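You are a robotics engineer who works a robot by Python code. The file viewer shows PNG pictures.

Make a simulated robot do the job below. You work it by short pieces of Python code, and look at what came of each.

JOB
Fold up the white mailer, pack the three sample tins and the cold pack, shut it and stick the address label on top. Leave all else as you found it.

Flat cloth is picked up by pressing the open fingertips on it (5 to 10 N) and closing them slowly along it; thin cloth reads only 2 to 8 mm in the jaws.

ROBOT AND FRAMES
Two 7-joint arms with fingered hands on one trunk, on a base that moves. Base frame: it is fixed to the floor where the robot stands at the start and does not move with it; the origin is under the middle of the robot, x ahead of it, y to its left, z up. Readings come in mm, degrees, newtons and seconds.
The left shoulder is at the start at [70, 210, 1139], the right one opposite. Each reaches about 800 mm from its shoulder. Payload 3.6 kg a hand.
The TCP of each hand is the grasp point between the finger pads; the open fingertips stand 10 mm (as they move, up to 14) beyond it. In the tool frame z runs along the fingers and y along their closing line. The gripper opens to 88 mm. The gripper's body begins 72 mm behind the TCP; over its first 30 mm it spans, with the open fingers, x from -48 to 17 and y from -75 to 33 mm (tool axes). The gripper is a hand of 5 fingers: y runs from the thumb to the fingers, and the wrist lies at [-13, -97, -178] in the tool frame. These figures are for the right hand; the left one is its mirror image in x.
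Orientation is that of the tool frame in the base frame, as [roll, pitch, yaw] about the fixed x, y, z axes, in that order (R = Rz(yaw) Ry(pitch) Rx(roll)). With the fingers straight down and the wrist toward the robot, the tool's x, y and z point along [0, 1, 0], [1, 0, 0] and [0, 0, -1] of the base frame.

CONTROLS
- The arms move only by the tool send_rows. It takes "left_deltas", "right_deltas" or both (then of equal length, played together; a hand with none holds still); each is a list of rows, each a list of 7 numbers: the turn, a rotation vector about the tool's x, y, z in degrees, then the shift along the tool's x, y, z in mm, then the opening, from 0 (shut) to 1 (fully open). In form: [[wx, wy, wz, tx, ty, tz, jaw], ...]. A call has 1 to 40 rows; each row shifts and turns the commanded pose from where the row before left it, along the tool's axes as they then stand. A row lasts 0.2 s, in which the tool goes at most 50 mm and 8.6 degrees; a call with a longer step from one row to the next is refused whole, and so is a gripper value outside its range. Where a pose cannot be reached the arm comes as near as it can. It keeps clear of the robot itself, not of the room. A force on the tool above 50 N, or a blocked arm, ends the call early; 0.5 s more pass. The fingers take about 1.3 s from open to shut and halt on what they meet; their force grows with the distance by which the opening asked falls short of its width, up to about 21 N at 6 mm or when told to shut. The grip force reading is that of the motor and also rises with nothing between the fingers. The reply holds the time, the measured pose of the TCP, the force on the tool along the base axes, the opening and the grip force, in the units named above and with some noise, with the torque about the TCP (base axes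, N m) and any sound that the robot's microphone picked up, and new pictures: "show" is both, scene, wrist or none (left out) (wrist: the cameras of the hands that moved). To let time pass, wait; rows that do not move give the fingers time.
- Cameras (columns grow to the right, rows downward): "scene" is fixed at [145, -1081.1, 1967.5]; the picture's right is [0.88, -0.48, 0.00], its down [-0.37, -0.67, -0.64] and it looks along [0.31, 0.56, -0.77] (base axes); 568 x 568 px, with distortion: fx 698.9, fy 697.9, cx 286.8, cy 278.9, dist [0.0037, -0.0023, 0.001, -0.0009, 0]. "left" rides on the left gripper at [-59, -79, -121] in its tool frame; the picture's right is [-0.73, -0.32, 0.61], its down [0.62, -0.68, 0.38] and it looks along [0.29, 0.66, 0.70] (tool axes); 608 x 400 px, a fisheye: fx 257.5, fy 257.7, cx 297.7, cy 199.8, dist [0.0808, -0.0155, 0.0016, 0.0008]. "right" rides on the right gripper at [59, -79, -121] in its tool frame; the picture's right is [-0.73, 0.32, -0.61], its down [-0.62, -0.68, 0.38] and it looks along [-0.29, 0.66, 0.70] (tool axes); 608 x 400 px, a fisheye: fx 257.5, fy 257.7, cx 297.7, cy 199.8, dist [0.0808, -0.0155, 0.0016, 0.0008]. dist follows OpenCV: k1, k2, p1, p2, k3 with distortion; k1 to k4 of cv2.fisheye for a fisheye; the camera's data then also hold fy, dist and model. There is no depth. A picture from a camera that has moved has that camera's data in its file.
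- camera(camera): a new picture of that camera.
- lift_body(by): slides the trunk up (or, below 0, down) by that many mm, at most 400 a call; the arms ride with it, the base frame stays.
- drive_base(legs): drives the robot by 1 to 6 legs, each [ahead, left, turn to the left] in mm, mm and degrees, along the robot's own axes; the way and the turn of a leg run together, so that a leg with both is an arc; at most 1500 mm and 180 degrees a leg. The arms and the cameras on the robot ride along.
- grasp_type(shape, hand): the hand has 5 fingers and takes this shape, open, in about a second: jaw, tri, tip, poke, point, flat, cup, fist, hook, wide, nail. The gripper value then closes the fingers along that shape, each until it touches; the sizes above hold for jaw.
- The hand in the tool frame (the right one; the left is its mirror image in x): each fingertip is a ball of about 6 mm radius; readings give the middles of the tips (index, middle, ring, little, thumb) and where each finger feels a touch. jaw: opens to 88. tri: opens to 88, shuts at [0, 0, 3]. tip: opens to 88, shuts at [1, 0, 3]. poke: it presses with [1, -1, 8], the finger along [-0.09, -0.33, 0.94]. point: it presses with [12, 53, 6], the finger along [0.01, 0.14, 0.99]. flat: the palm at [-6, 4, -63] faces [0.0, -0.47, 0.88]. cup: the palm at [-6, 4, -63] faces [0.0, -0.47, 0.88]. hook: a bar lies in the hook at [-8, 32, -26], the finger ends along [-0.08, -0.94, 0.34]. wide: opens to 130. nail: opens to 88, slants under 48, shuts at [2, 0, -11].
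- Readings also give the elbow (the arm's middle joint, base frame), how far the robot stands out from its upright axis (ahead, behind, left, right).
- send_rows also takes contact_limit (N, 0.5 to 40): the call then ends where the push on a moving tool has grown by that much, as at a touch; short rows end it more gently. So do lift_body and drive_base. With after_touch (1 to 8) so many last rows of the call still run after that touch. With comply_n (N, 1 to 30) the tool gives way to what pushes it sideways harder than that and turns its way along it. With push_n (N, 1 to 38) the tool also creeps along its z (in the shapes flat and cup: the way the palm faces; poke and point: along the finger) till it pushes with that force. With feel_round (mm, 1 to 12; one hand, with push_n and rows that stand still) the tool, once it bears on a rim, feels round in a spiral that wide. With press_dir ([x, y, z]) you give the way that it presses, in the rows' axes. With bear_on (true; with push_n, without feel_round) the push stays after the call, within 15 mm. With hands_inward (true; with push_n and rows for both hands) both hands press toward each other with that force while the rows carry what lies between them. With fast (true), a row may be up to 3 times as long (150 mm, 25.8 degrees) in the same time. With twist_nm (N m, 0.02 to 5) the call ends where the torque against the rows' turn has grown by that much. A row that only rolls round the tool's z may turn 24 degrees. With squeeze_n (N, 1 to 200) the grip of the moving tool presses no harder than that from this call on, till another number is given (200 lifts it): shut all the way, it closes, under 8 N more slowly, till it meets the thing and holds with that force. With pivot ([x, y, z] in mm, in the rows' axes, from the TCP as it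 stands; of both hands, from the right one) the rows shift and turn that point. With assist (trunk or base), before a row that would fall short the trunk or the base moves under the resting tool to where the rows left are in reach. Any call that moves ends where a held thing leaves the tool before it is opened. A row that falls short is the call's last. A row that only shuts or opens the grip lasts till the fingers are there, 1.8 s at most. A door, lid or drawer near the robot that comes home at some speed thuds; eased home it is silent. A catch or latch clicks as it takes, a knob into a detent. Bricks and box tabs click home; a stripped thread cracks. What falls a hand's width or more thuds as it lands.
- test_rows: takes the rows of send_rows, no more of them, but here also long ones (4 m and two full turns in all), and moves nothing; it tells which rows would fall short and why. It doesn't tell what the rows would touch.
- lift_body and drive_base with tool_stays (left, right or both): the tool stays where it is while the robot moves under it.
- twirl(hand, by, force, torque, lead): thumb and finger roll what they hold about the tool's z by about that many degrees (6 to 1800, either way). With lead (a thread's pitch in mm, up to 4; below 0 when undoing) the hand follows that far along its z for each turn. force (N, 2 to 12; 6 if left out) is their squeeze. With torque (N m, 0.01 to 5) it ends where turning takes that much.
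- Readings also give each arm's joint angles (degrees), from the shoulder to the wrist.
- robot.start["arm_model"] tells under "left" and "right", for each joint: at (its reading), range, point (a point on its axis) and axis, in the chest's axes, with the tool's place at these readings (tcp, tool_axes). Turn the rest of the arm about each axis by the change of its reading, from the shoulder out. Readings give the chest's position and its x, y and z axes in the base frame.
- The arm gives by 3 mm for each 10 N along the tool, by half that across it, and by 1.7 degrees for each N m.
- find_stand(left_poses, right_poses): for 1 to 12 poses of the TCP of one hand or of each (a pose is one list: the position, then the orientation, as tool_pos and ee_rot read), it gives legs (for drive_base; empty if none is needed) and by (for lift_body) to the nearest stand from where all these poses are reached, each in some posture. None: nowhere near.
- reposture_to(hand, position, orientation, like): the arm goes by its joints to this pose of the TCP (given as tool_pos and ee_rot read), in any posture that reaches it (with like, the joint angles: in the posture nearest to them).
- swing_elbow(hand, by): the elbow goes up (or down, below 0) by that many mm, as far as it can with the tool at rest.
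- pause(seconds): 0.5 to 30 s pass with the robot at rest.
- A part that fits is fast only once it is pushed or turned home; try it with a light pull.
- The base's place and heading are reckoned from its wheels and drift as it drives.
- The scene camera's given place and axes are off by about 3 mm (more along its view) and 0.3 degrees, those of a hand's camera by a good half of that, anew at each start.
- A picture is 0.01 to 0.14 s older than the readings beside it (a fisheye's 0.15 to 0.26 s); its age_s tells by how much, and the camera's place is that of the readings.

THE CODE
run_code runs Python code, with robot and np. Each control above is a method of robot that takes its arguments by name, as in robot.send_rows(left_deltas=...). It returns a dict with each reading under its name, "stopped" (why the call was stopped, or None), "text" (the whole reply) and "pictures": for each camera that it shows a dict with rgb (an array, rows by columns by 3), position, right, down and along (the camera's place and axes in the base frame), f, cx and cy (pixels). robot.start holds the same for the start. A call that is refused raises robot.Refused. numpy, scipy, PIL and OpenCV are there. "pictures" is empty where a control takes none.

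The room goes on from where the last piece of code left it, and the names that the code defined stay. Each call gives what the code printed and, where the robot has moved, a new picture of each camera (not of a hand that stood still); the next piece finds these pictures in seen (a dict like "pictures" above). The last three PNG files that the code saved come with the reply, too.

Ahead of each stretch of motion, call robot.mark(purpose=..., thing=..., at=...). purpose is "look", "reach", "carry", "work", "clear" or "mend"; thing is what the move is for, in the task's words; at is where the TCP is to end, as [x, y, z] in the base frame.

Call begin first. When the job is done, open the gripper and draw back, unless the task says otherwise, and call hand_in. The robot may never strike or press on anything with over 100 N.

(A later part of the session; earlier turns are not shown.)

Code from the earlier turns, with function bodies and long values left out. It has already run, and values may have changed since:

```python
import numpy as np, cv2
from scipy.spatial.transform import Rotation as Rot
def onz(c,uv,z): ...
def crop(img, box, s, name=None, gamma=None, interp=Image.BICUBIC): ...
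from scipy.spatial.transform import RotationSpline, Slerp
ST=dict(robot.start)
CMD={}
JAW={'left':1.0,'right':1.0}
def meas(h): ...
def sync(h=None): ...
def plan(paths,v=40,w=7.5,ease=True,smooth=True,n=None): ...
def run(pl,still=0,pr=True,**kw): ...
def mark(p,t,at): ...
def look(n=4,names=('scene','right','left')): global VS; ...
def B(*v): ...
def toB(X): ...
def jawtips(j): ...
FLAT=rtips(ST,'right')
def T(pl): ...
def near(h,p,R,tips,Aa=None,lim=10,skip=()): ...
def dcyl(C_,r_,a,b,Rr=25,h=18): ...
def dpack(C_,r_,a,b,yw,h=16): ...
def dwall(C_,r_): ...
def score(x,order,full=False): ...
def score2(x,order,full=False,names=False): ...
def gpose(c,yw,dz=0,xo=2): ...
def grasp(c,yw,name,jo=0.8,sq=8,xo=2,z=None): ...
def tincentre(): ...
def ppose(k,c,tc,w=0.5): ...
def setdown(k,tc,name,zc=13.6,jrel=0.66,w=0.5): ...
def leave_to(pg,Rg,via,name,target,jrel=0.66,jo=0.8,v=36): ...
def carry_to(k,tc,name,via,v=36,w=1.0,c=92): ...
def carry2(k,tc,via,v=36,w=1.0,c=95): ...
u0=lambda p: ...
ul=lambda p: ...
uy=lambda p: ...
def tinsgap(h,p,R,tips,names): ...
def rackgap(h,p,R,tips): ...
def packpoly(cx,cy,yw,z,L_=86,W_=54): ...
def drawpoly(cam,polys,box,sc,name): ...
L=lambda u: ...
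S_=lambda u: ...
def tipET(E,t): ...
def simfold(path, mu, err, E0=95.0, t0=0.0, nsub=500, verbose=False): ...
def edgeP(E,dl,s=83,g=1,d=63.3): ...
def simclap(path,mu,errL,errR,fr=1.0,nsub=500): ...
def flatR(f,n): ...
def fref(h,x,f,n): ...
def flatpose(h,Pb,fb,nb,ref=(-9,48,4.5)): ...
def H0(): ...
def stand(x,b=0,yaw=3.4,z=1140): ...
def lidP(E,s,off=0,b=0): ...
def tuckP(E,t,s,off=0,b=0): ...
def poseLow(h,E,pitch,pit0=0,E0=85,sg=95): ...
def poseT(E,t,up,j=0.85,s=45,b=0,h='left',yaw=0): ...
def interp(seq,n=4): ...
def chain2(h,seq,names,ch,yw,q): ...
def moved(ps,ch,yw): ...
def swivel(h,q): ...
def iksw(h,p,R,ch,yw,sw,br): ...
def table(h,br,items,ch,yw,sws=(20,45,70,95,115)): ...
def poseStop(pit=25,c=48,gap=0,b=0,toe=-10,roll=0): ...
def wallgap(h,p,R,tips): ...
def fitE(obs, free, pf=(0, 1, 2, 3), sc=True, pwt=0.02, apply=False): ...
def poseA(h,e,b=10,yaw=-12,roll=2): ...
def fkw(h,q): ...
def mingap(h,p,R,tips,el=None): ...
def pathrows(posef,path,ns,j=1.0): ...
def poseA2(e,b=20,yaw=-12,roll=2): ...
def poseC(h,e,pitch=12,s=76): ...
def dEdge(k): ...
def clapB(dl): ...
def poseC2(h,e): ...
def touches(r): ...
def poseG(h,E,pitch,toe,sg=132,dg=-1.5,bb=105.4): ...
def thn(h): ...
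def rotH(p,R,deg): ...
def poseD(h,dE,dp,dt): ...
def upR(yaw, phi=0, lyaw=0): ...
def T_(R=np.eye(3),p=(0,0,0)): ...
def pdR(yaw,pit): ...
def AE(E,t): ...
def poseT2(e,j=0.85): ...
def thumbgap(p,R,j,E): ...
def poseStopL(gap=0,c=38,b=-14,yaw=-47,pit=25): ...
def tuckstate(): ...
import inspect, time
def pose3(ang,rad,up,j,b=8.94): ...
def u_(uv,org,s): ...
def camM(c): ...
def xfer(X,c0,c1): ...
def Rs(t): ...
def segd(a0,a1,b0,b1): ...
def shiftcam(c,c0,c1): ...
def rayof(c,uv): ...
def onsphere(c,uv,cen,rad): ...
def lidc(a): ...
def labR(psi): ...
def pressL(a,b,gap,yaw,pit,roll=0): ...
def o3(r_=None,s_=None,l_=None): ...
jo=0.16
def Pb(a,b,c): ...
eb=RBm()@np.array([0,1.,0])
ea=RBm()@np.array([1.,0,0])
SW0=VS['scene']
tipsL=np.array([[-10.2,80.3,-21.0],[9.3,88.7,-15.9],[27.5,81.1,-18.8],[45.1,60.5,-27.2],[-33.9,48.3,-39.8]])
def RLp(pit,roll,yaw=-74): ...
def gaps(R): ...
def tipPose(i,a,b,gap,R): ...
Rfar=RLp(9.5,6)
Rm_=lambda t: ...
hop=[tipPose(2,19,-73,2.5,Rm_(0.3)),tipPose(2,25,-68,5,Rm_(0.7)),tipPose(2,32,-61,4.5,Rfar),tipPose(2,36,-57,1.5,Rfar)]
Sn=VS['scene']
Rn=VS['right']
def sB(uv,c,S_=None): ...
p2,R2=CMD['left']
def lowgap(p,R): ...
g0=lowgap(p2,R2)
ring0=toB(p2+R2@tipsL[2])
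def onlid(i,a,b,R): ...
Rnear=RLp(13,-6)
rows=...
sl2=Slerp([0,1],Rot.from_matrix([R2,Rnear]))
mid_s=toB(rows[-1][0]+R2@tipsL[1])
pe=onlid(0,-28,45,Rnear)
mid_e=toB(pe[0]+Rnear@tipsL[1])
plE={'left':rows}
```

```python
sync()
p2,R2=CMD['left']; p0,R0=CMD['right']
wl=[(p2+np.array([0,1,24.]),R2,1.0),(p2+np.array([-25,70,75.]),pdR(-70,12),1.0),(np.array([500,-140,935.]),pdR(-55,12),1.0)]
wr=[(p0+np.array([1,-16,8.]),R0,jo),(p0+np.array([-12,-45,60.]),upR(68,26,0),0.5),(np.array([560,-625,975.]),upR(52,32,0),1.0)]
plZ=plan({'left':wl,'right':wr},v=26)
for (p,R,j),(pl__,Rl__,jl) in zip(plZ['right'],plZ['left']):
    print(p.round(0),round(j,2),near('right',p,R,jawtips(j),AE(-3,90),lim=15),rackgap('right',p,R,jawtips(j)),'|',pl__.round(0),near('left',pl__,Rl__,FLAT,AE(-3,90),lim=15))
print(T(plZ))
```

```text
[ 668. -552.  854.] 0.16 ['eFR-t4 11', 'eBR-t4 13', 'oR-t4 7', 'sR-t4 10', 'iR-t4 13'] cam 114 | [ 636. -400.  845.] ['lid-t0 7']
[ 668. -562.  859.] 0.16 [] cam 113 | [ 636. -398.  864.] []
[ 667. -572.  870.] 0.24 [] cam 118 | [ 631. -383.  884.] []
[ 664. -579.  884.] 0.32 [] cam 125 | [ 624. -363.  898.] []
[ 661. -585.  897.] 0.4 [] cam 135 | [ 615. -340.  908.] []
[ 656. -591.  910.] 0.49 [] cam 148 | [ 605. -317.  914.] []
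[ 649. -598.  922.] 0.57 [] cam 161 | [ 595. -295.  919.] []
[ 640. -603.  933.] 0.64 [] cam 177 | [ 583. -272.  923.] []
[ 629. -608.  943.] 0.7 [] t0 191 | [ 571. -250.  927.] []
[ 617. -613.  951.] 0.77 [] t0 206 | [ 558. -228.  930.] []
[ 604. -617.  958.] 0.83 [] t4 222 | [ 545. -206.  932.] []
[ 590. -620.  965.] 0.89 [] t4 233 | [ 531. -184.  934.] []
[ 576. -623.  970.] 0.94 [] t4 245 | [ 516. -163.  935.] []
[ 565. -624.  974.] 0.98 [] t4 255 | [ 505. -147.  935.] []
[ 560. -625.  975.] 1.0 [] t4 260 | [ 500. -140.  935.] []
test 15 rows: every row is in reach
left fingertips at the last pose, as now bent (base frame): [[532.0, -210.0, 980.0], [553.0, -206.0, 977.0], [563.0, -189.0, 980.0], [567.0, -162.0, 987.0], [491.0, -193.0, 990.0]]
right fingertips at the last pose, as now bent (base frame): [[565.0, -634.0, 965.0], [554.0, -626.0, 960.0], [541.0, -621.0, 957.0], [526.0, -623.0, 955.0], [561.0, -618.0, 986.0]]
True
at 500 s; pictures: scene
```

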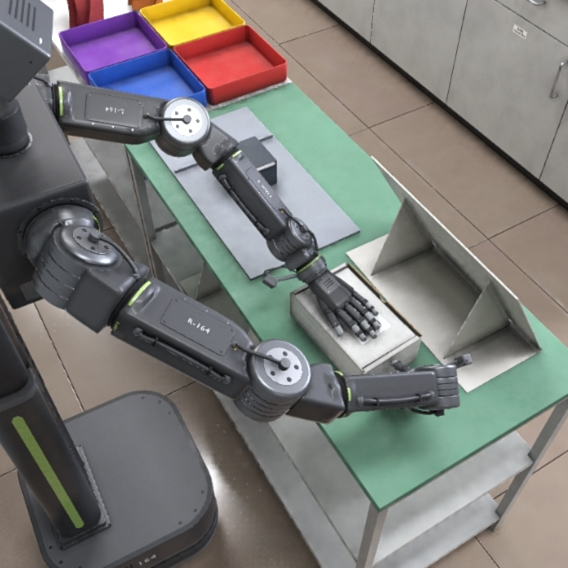

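```python
wr=[(p0+np.array([1,-16,8.]),R0,jo),(p0+np.array([-14,-55,50.]),upR(66,26,0),0.5),(np.array([585,-670,950.]),upR(45,32,0),1.0)]
plZ2=plan({'left':wl,'right':wr},v=26)
use=plZ2 if T(plZ2) else plZ
for p,R,j in use['right'][::2]: print(p.round(0),round(j,2),near('right',p,R,jawtips(j),AE(-3,90),lim=15))
mark('clear','mailer',use['right'][-1][0])
r=run(use)
touches(r); print(r.get('heard'))
look(6)
crop(VS['right']['rgb'],(0,0,608,400),2,'r.png')
crop(VS['scene']['rgb'],(270,245,440,405),6,'s.png')
crop(VS['left']['rgb'],(0,0,608,400),2,'l.png')
```

```text
test 15 rows: every row is in reach
left fingertips at the last pose, as now bent (base frame): [[532.0, -210.0, 980.0], [553.0, -206.0, 977.0], [563.0, -189.0, 980.0], [567.0, -162.0, 987.0], [491.0, -193.0, 990.0]]
right fingertips at the last pose, as now bent (base frame): [[590.0, -679.0, 940.0], [580.0, -671.0, 934.0], [568.0, -664.0, 930.0], [552.0, -664.0, 928.0], [586.0, -663.0, 961.0]]
[ 668. -552.  854.] 0.16 ['eFR-t4 11', 'eBR-t4 13', 'oR-t4 6', 'sR-t4 10', 'iR-t4 13']
[ 667. -572.  867.] 0.23 []
[ 660. -589.  888.] 0.38 []
[ 650. -607.  906.] 0.54 []
[ 636. -626.  922.] 0.68 []
[ 618. -644.  935.] 0.81 []
[ 597. -661.  946.] 0.93 []
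[ 585. -670.  950.] 1.0 []
t 504.2 stopped: None ["left joints allow a turn about the tool's z of: [50.0, -40.0]", "right joints allow a turn about the tool's z of: [70.0, -20.0]"]
  l [496.7, -142.4, 941.0] [166.2, -0.8, 34.9] F [0.0, 0.1, -0.5] T [-0.01, -0.03, 0.02] op 0.2 0.1 q [  77.   51. -112.  136.   14.  -40.   63.]
  r [585.0, -670.7, 949.2] [-113.4, -21.9, -40.2] F [-1.0, 0.7, 0.1] T [0.01, -0.02, 0.02] op 81.0 0.2 q [ 38.  95. -70.  96. 113. -24. 108.]
   err left [-3.3 -2.4  6. ] 2.4 deg
   err right [-0.  -0.7 -0.8] 0.5 deg
left []
right []
None
at 505 s; pictures: scene, right, left, r.png, s.png, l.png
```

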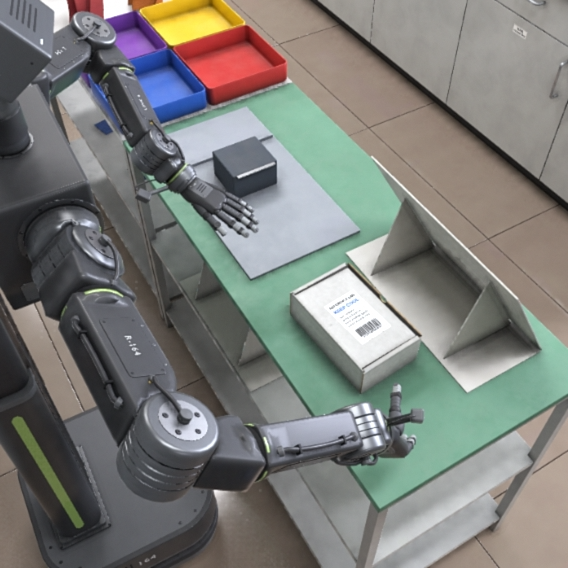

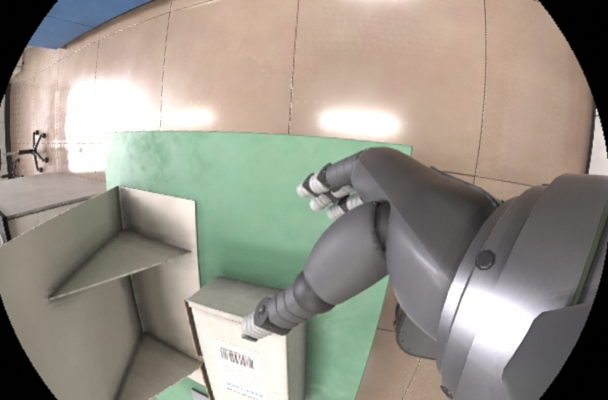

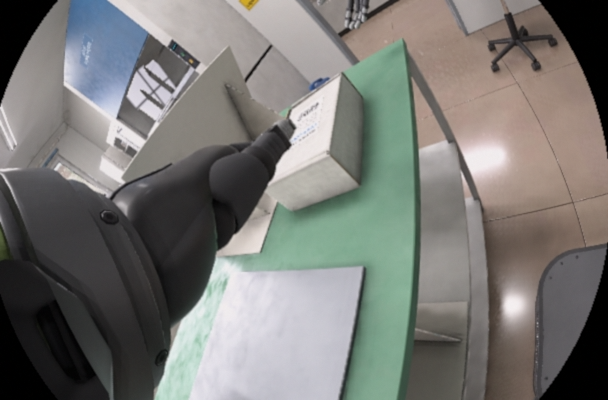

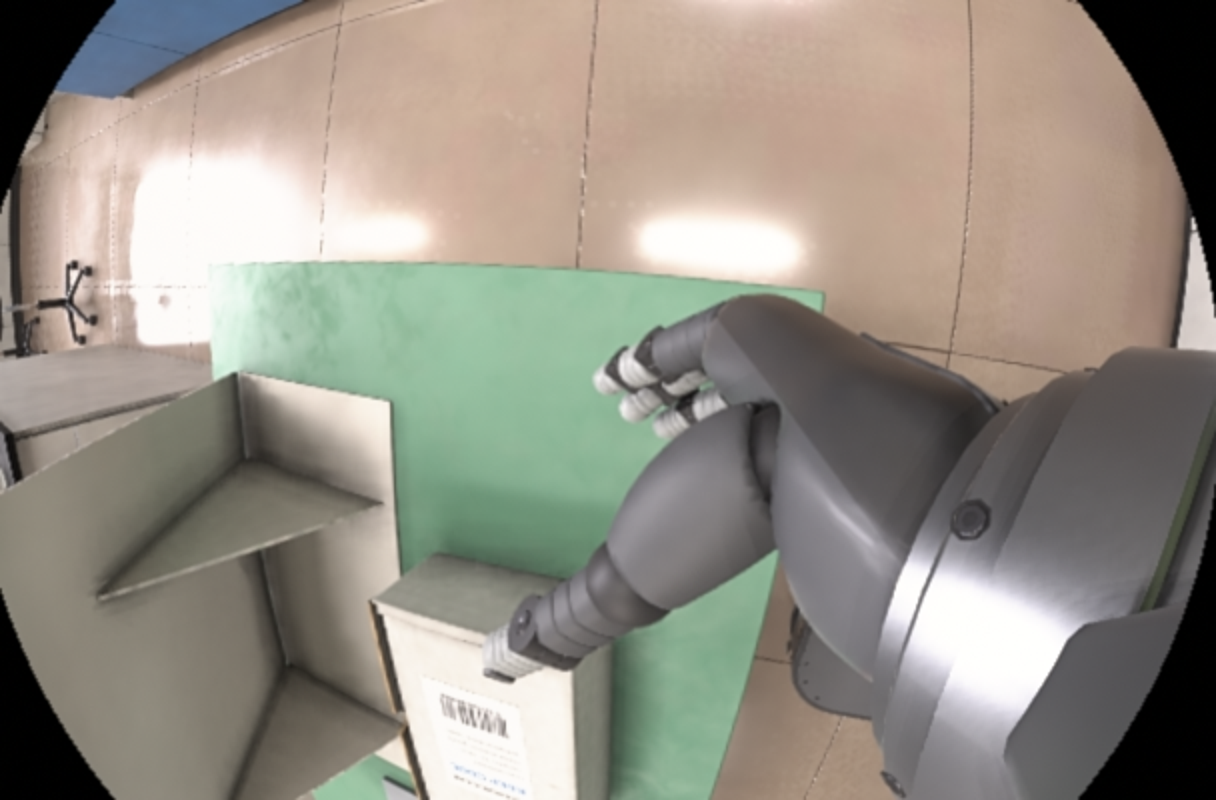

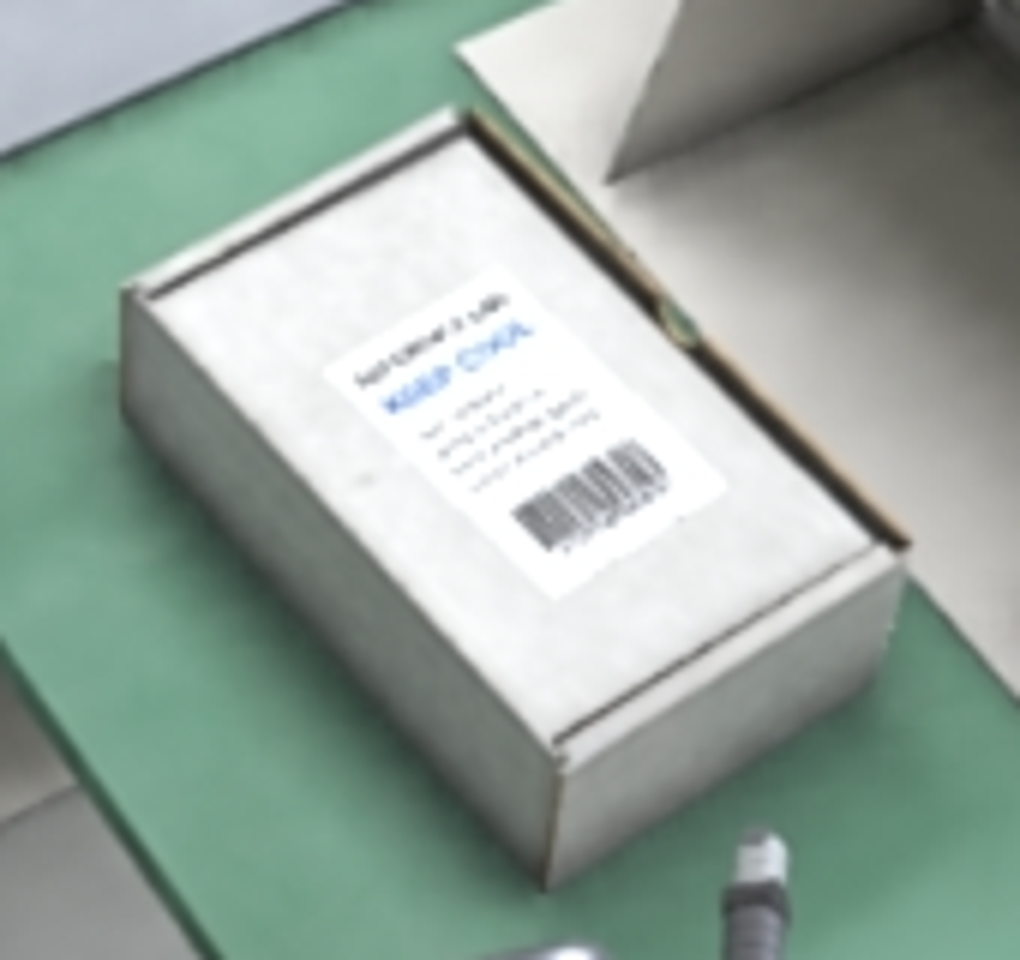

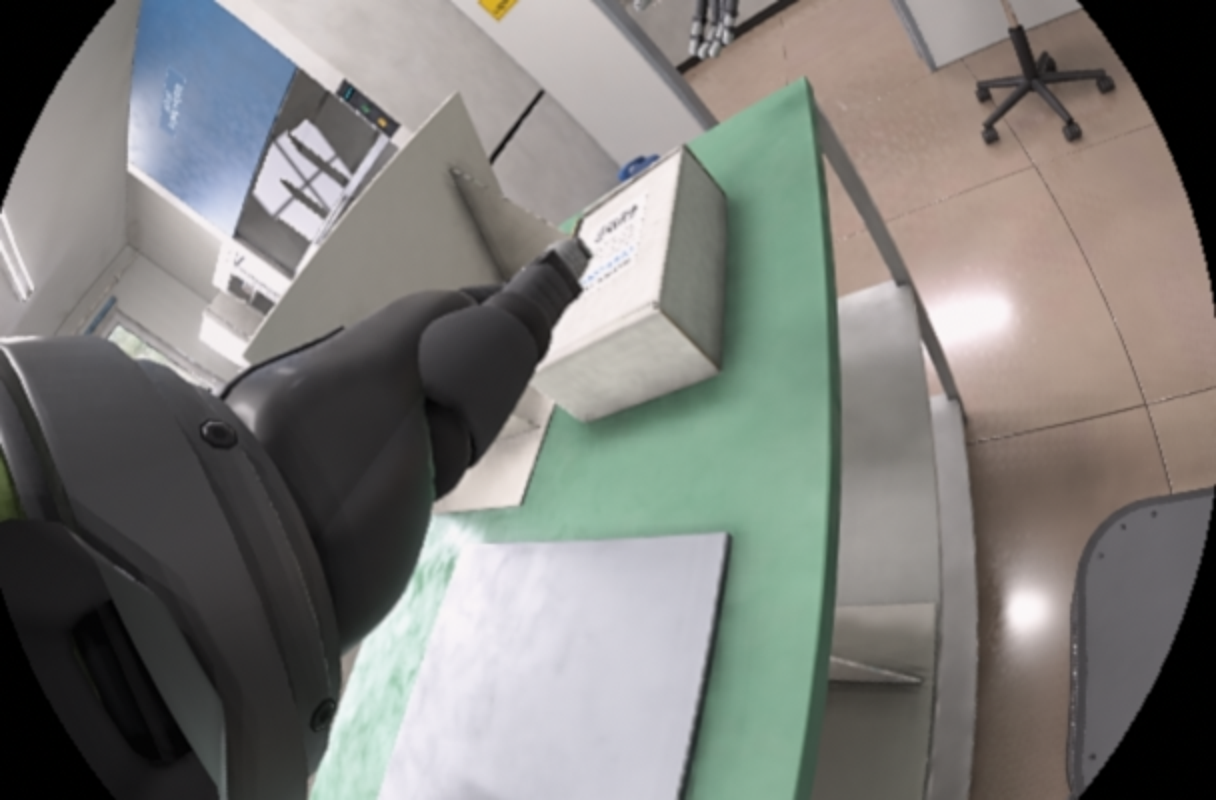

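```python
from PIL import Image
prev=VS['scene']['rgb'].astype(float)
time.sleep(2.5)
look(6)
now=VS['scene']['rgb']
print('change over the box',np.abs(now.astype(float)-prev)[260:395,285:425].mean())
st=robot.start['pictures']['scene']['rgb']
im=np.hstack([np.asarray(st).astype(np.uint8),np.asarray(now).astype(np.uint8)])
Image.fromarray(im).resize((1704,852),Image.BICUBIC).save('cmp.png')
print(ST['left_shape'],JAW,ST['right_opening'])
```

```text
change over the box 0.5629805996472663
flat {'left': 1.0, 'right': 1.0} 81.0
at 508 s; pictures: cmp.png
```

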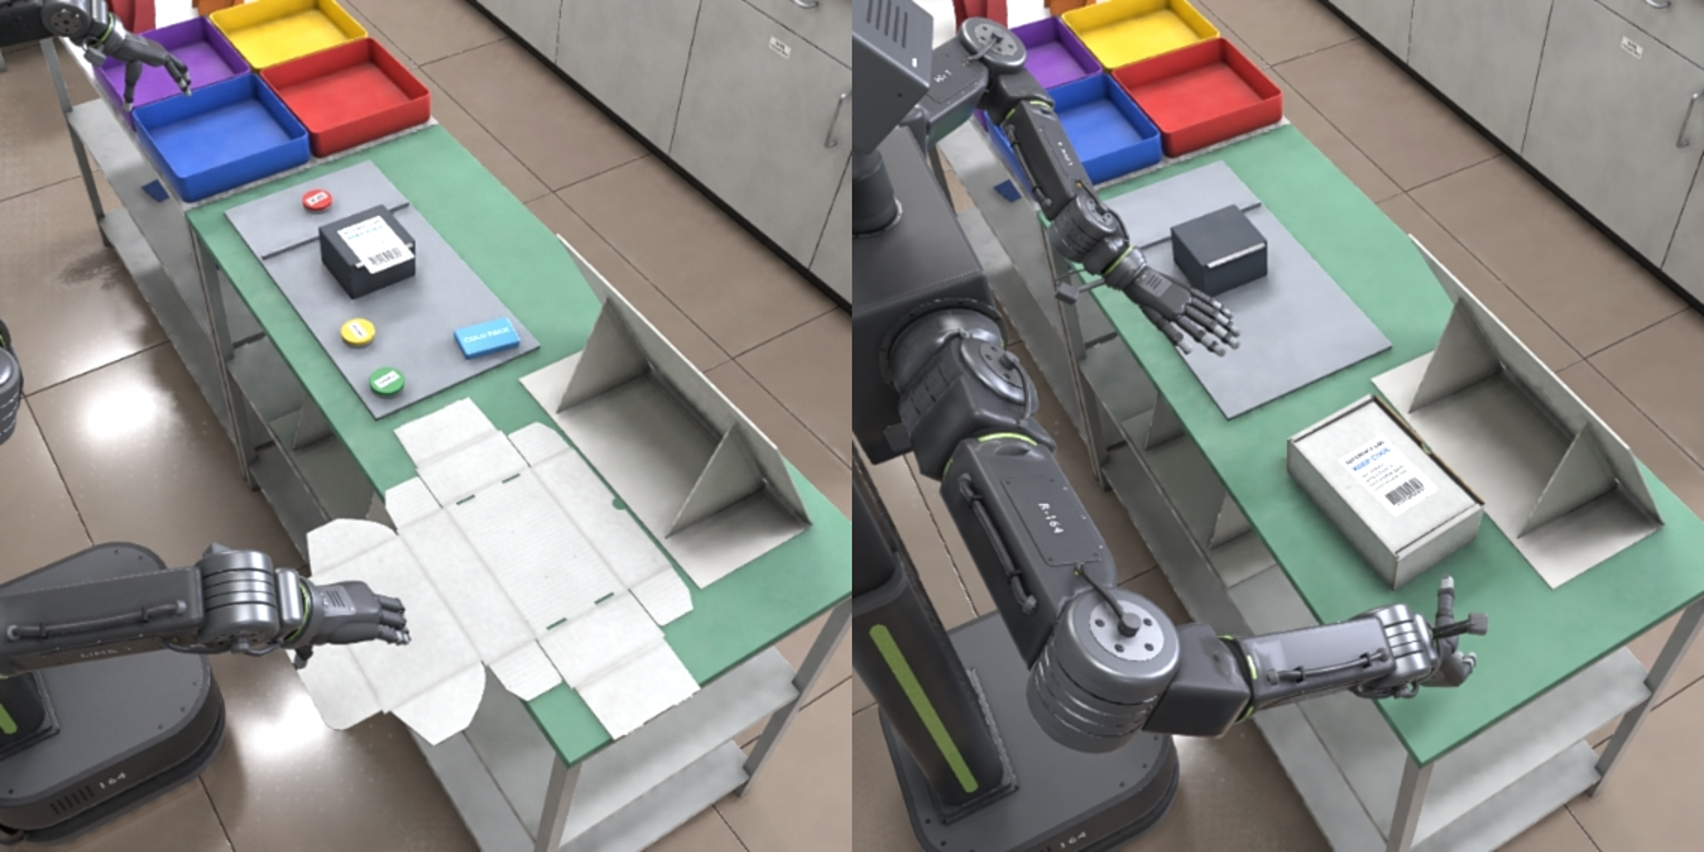

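Request:
hand_in()

```text
Handed in.
```

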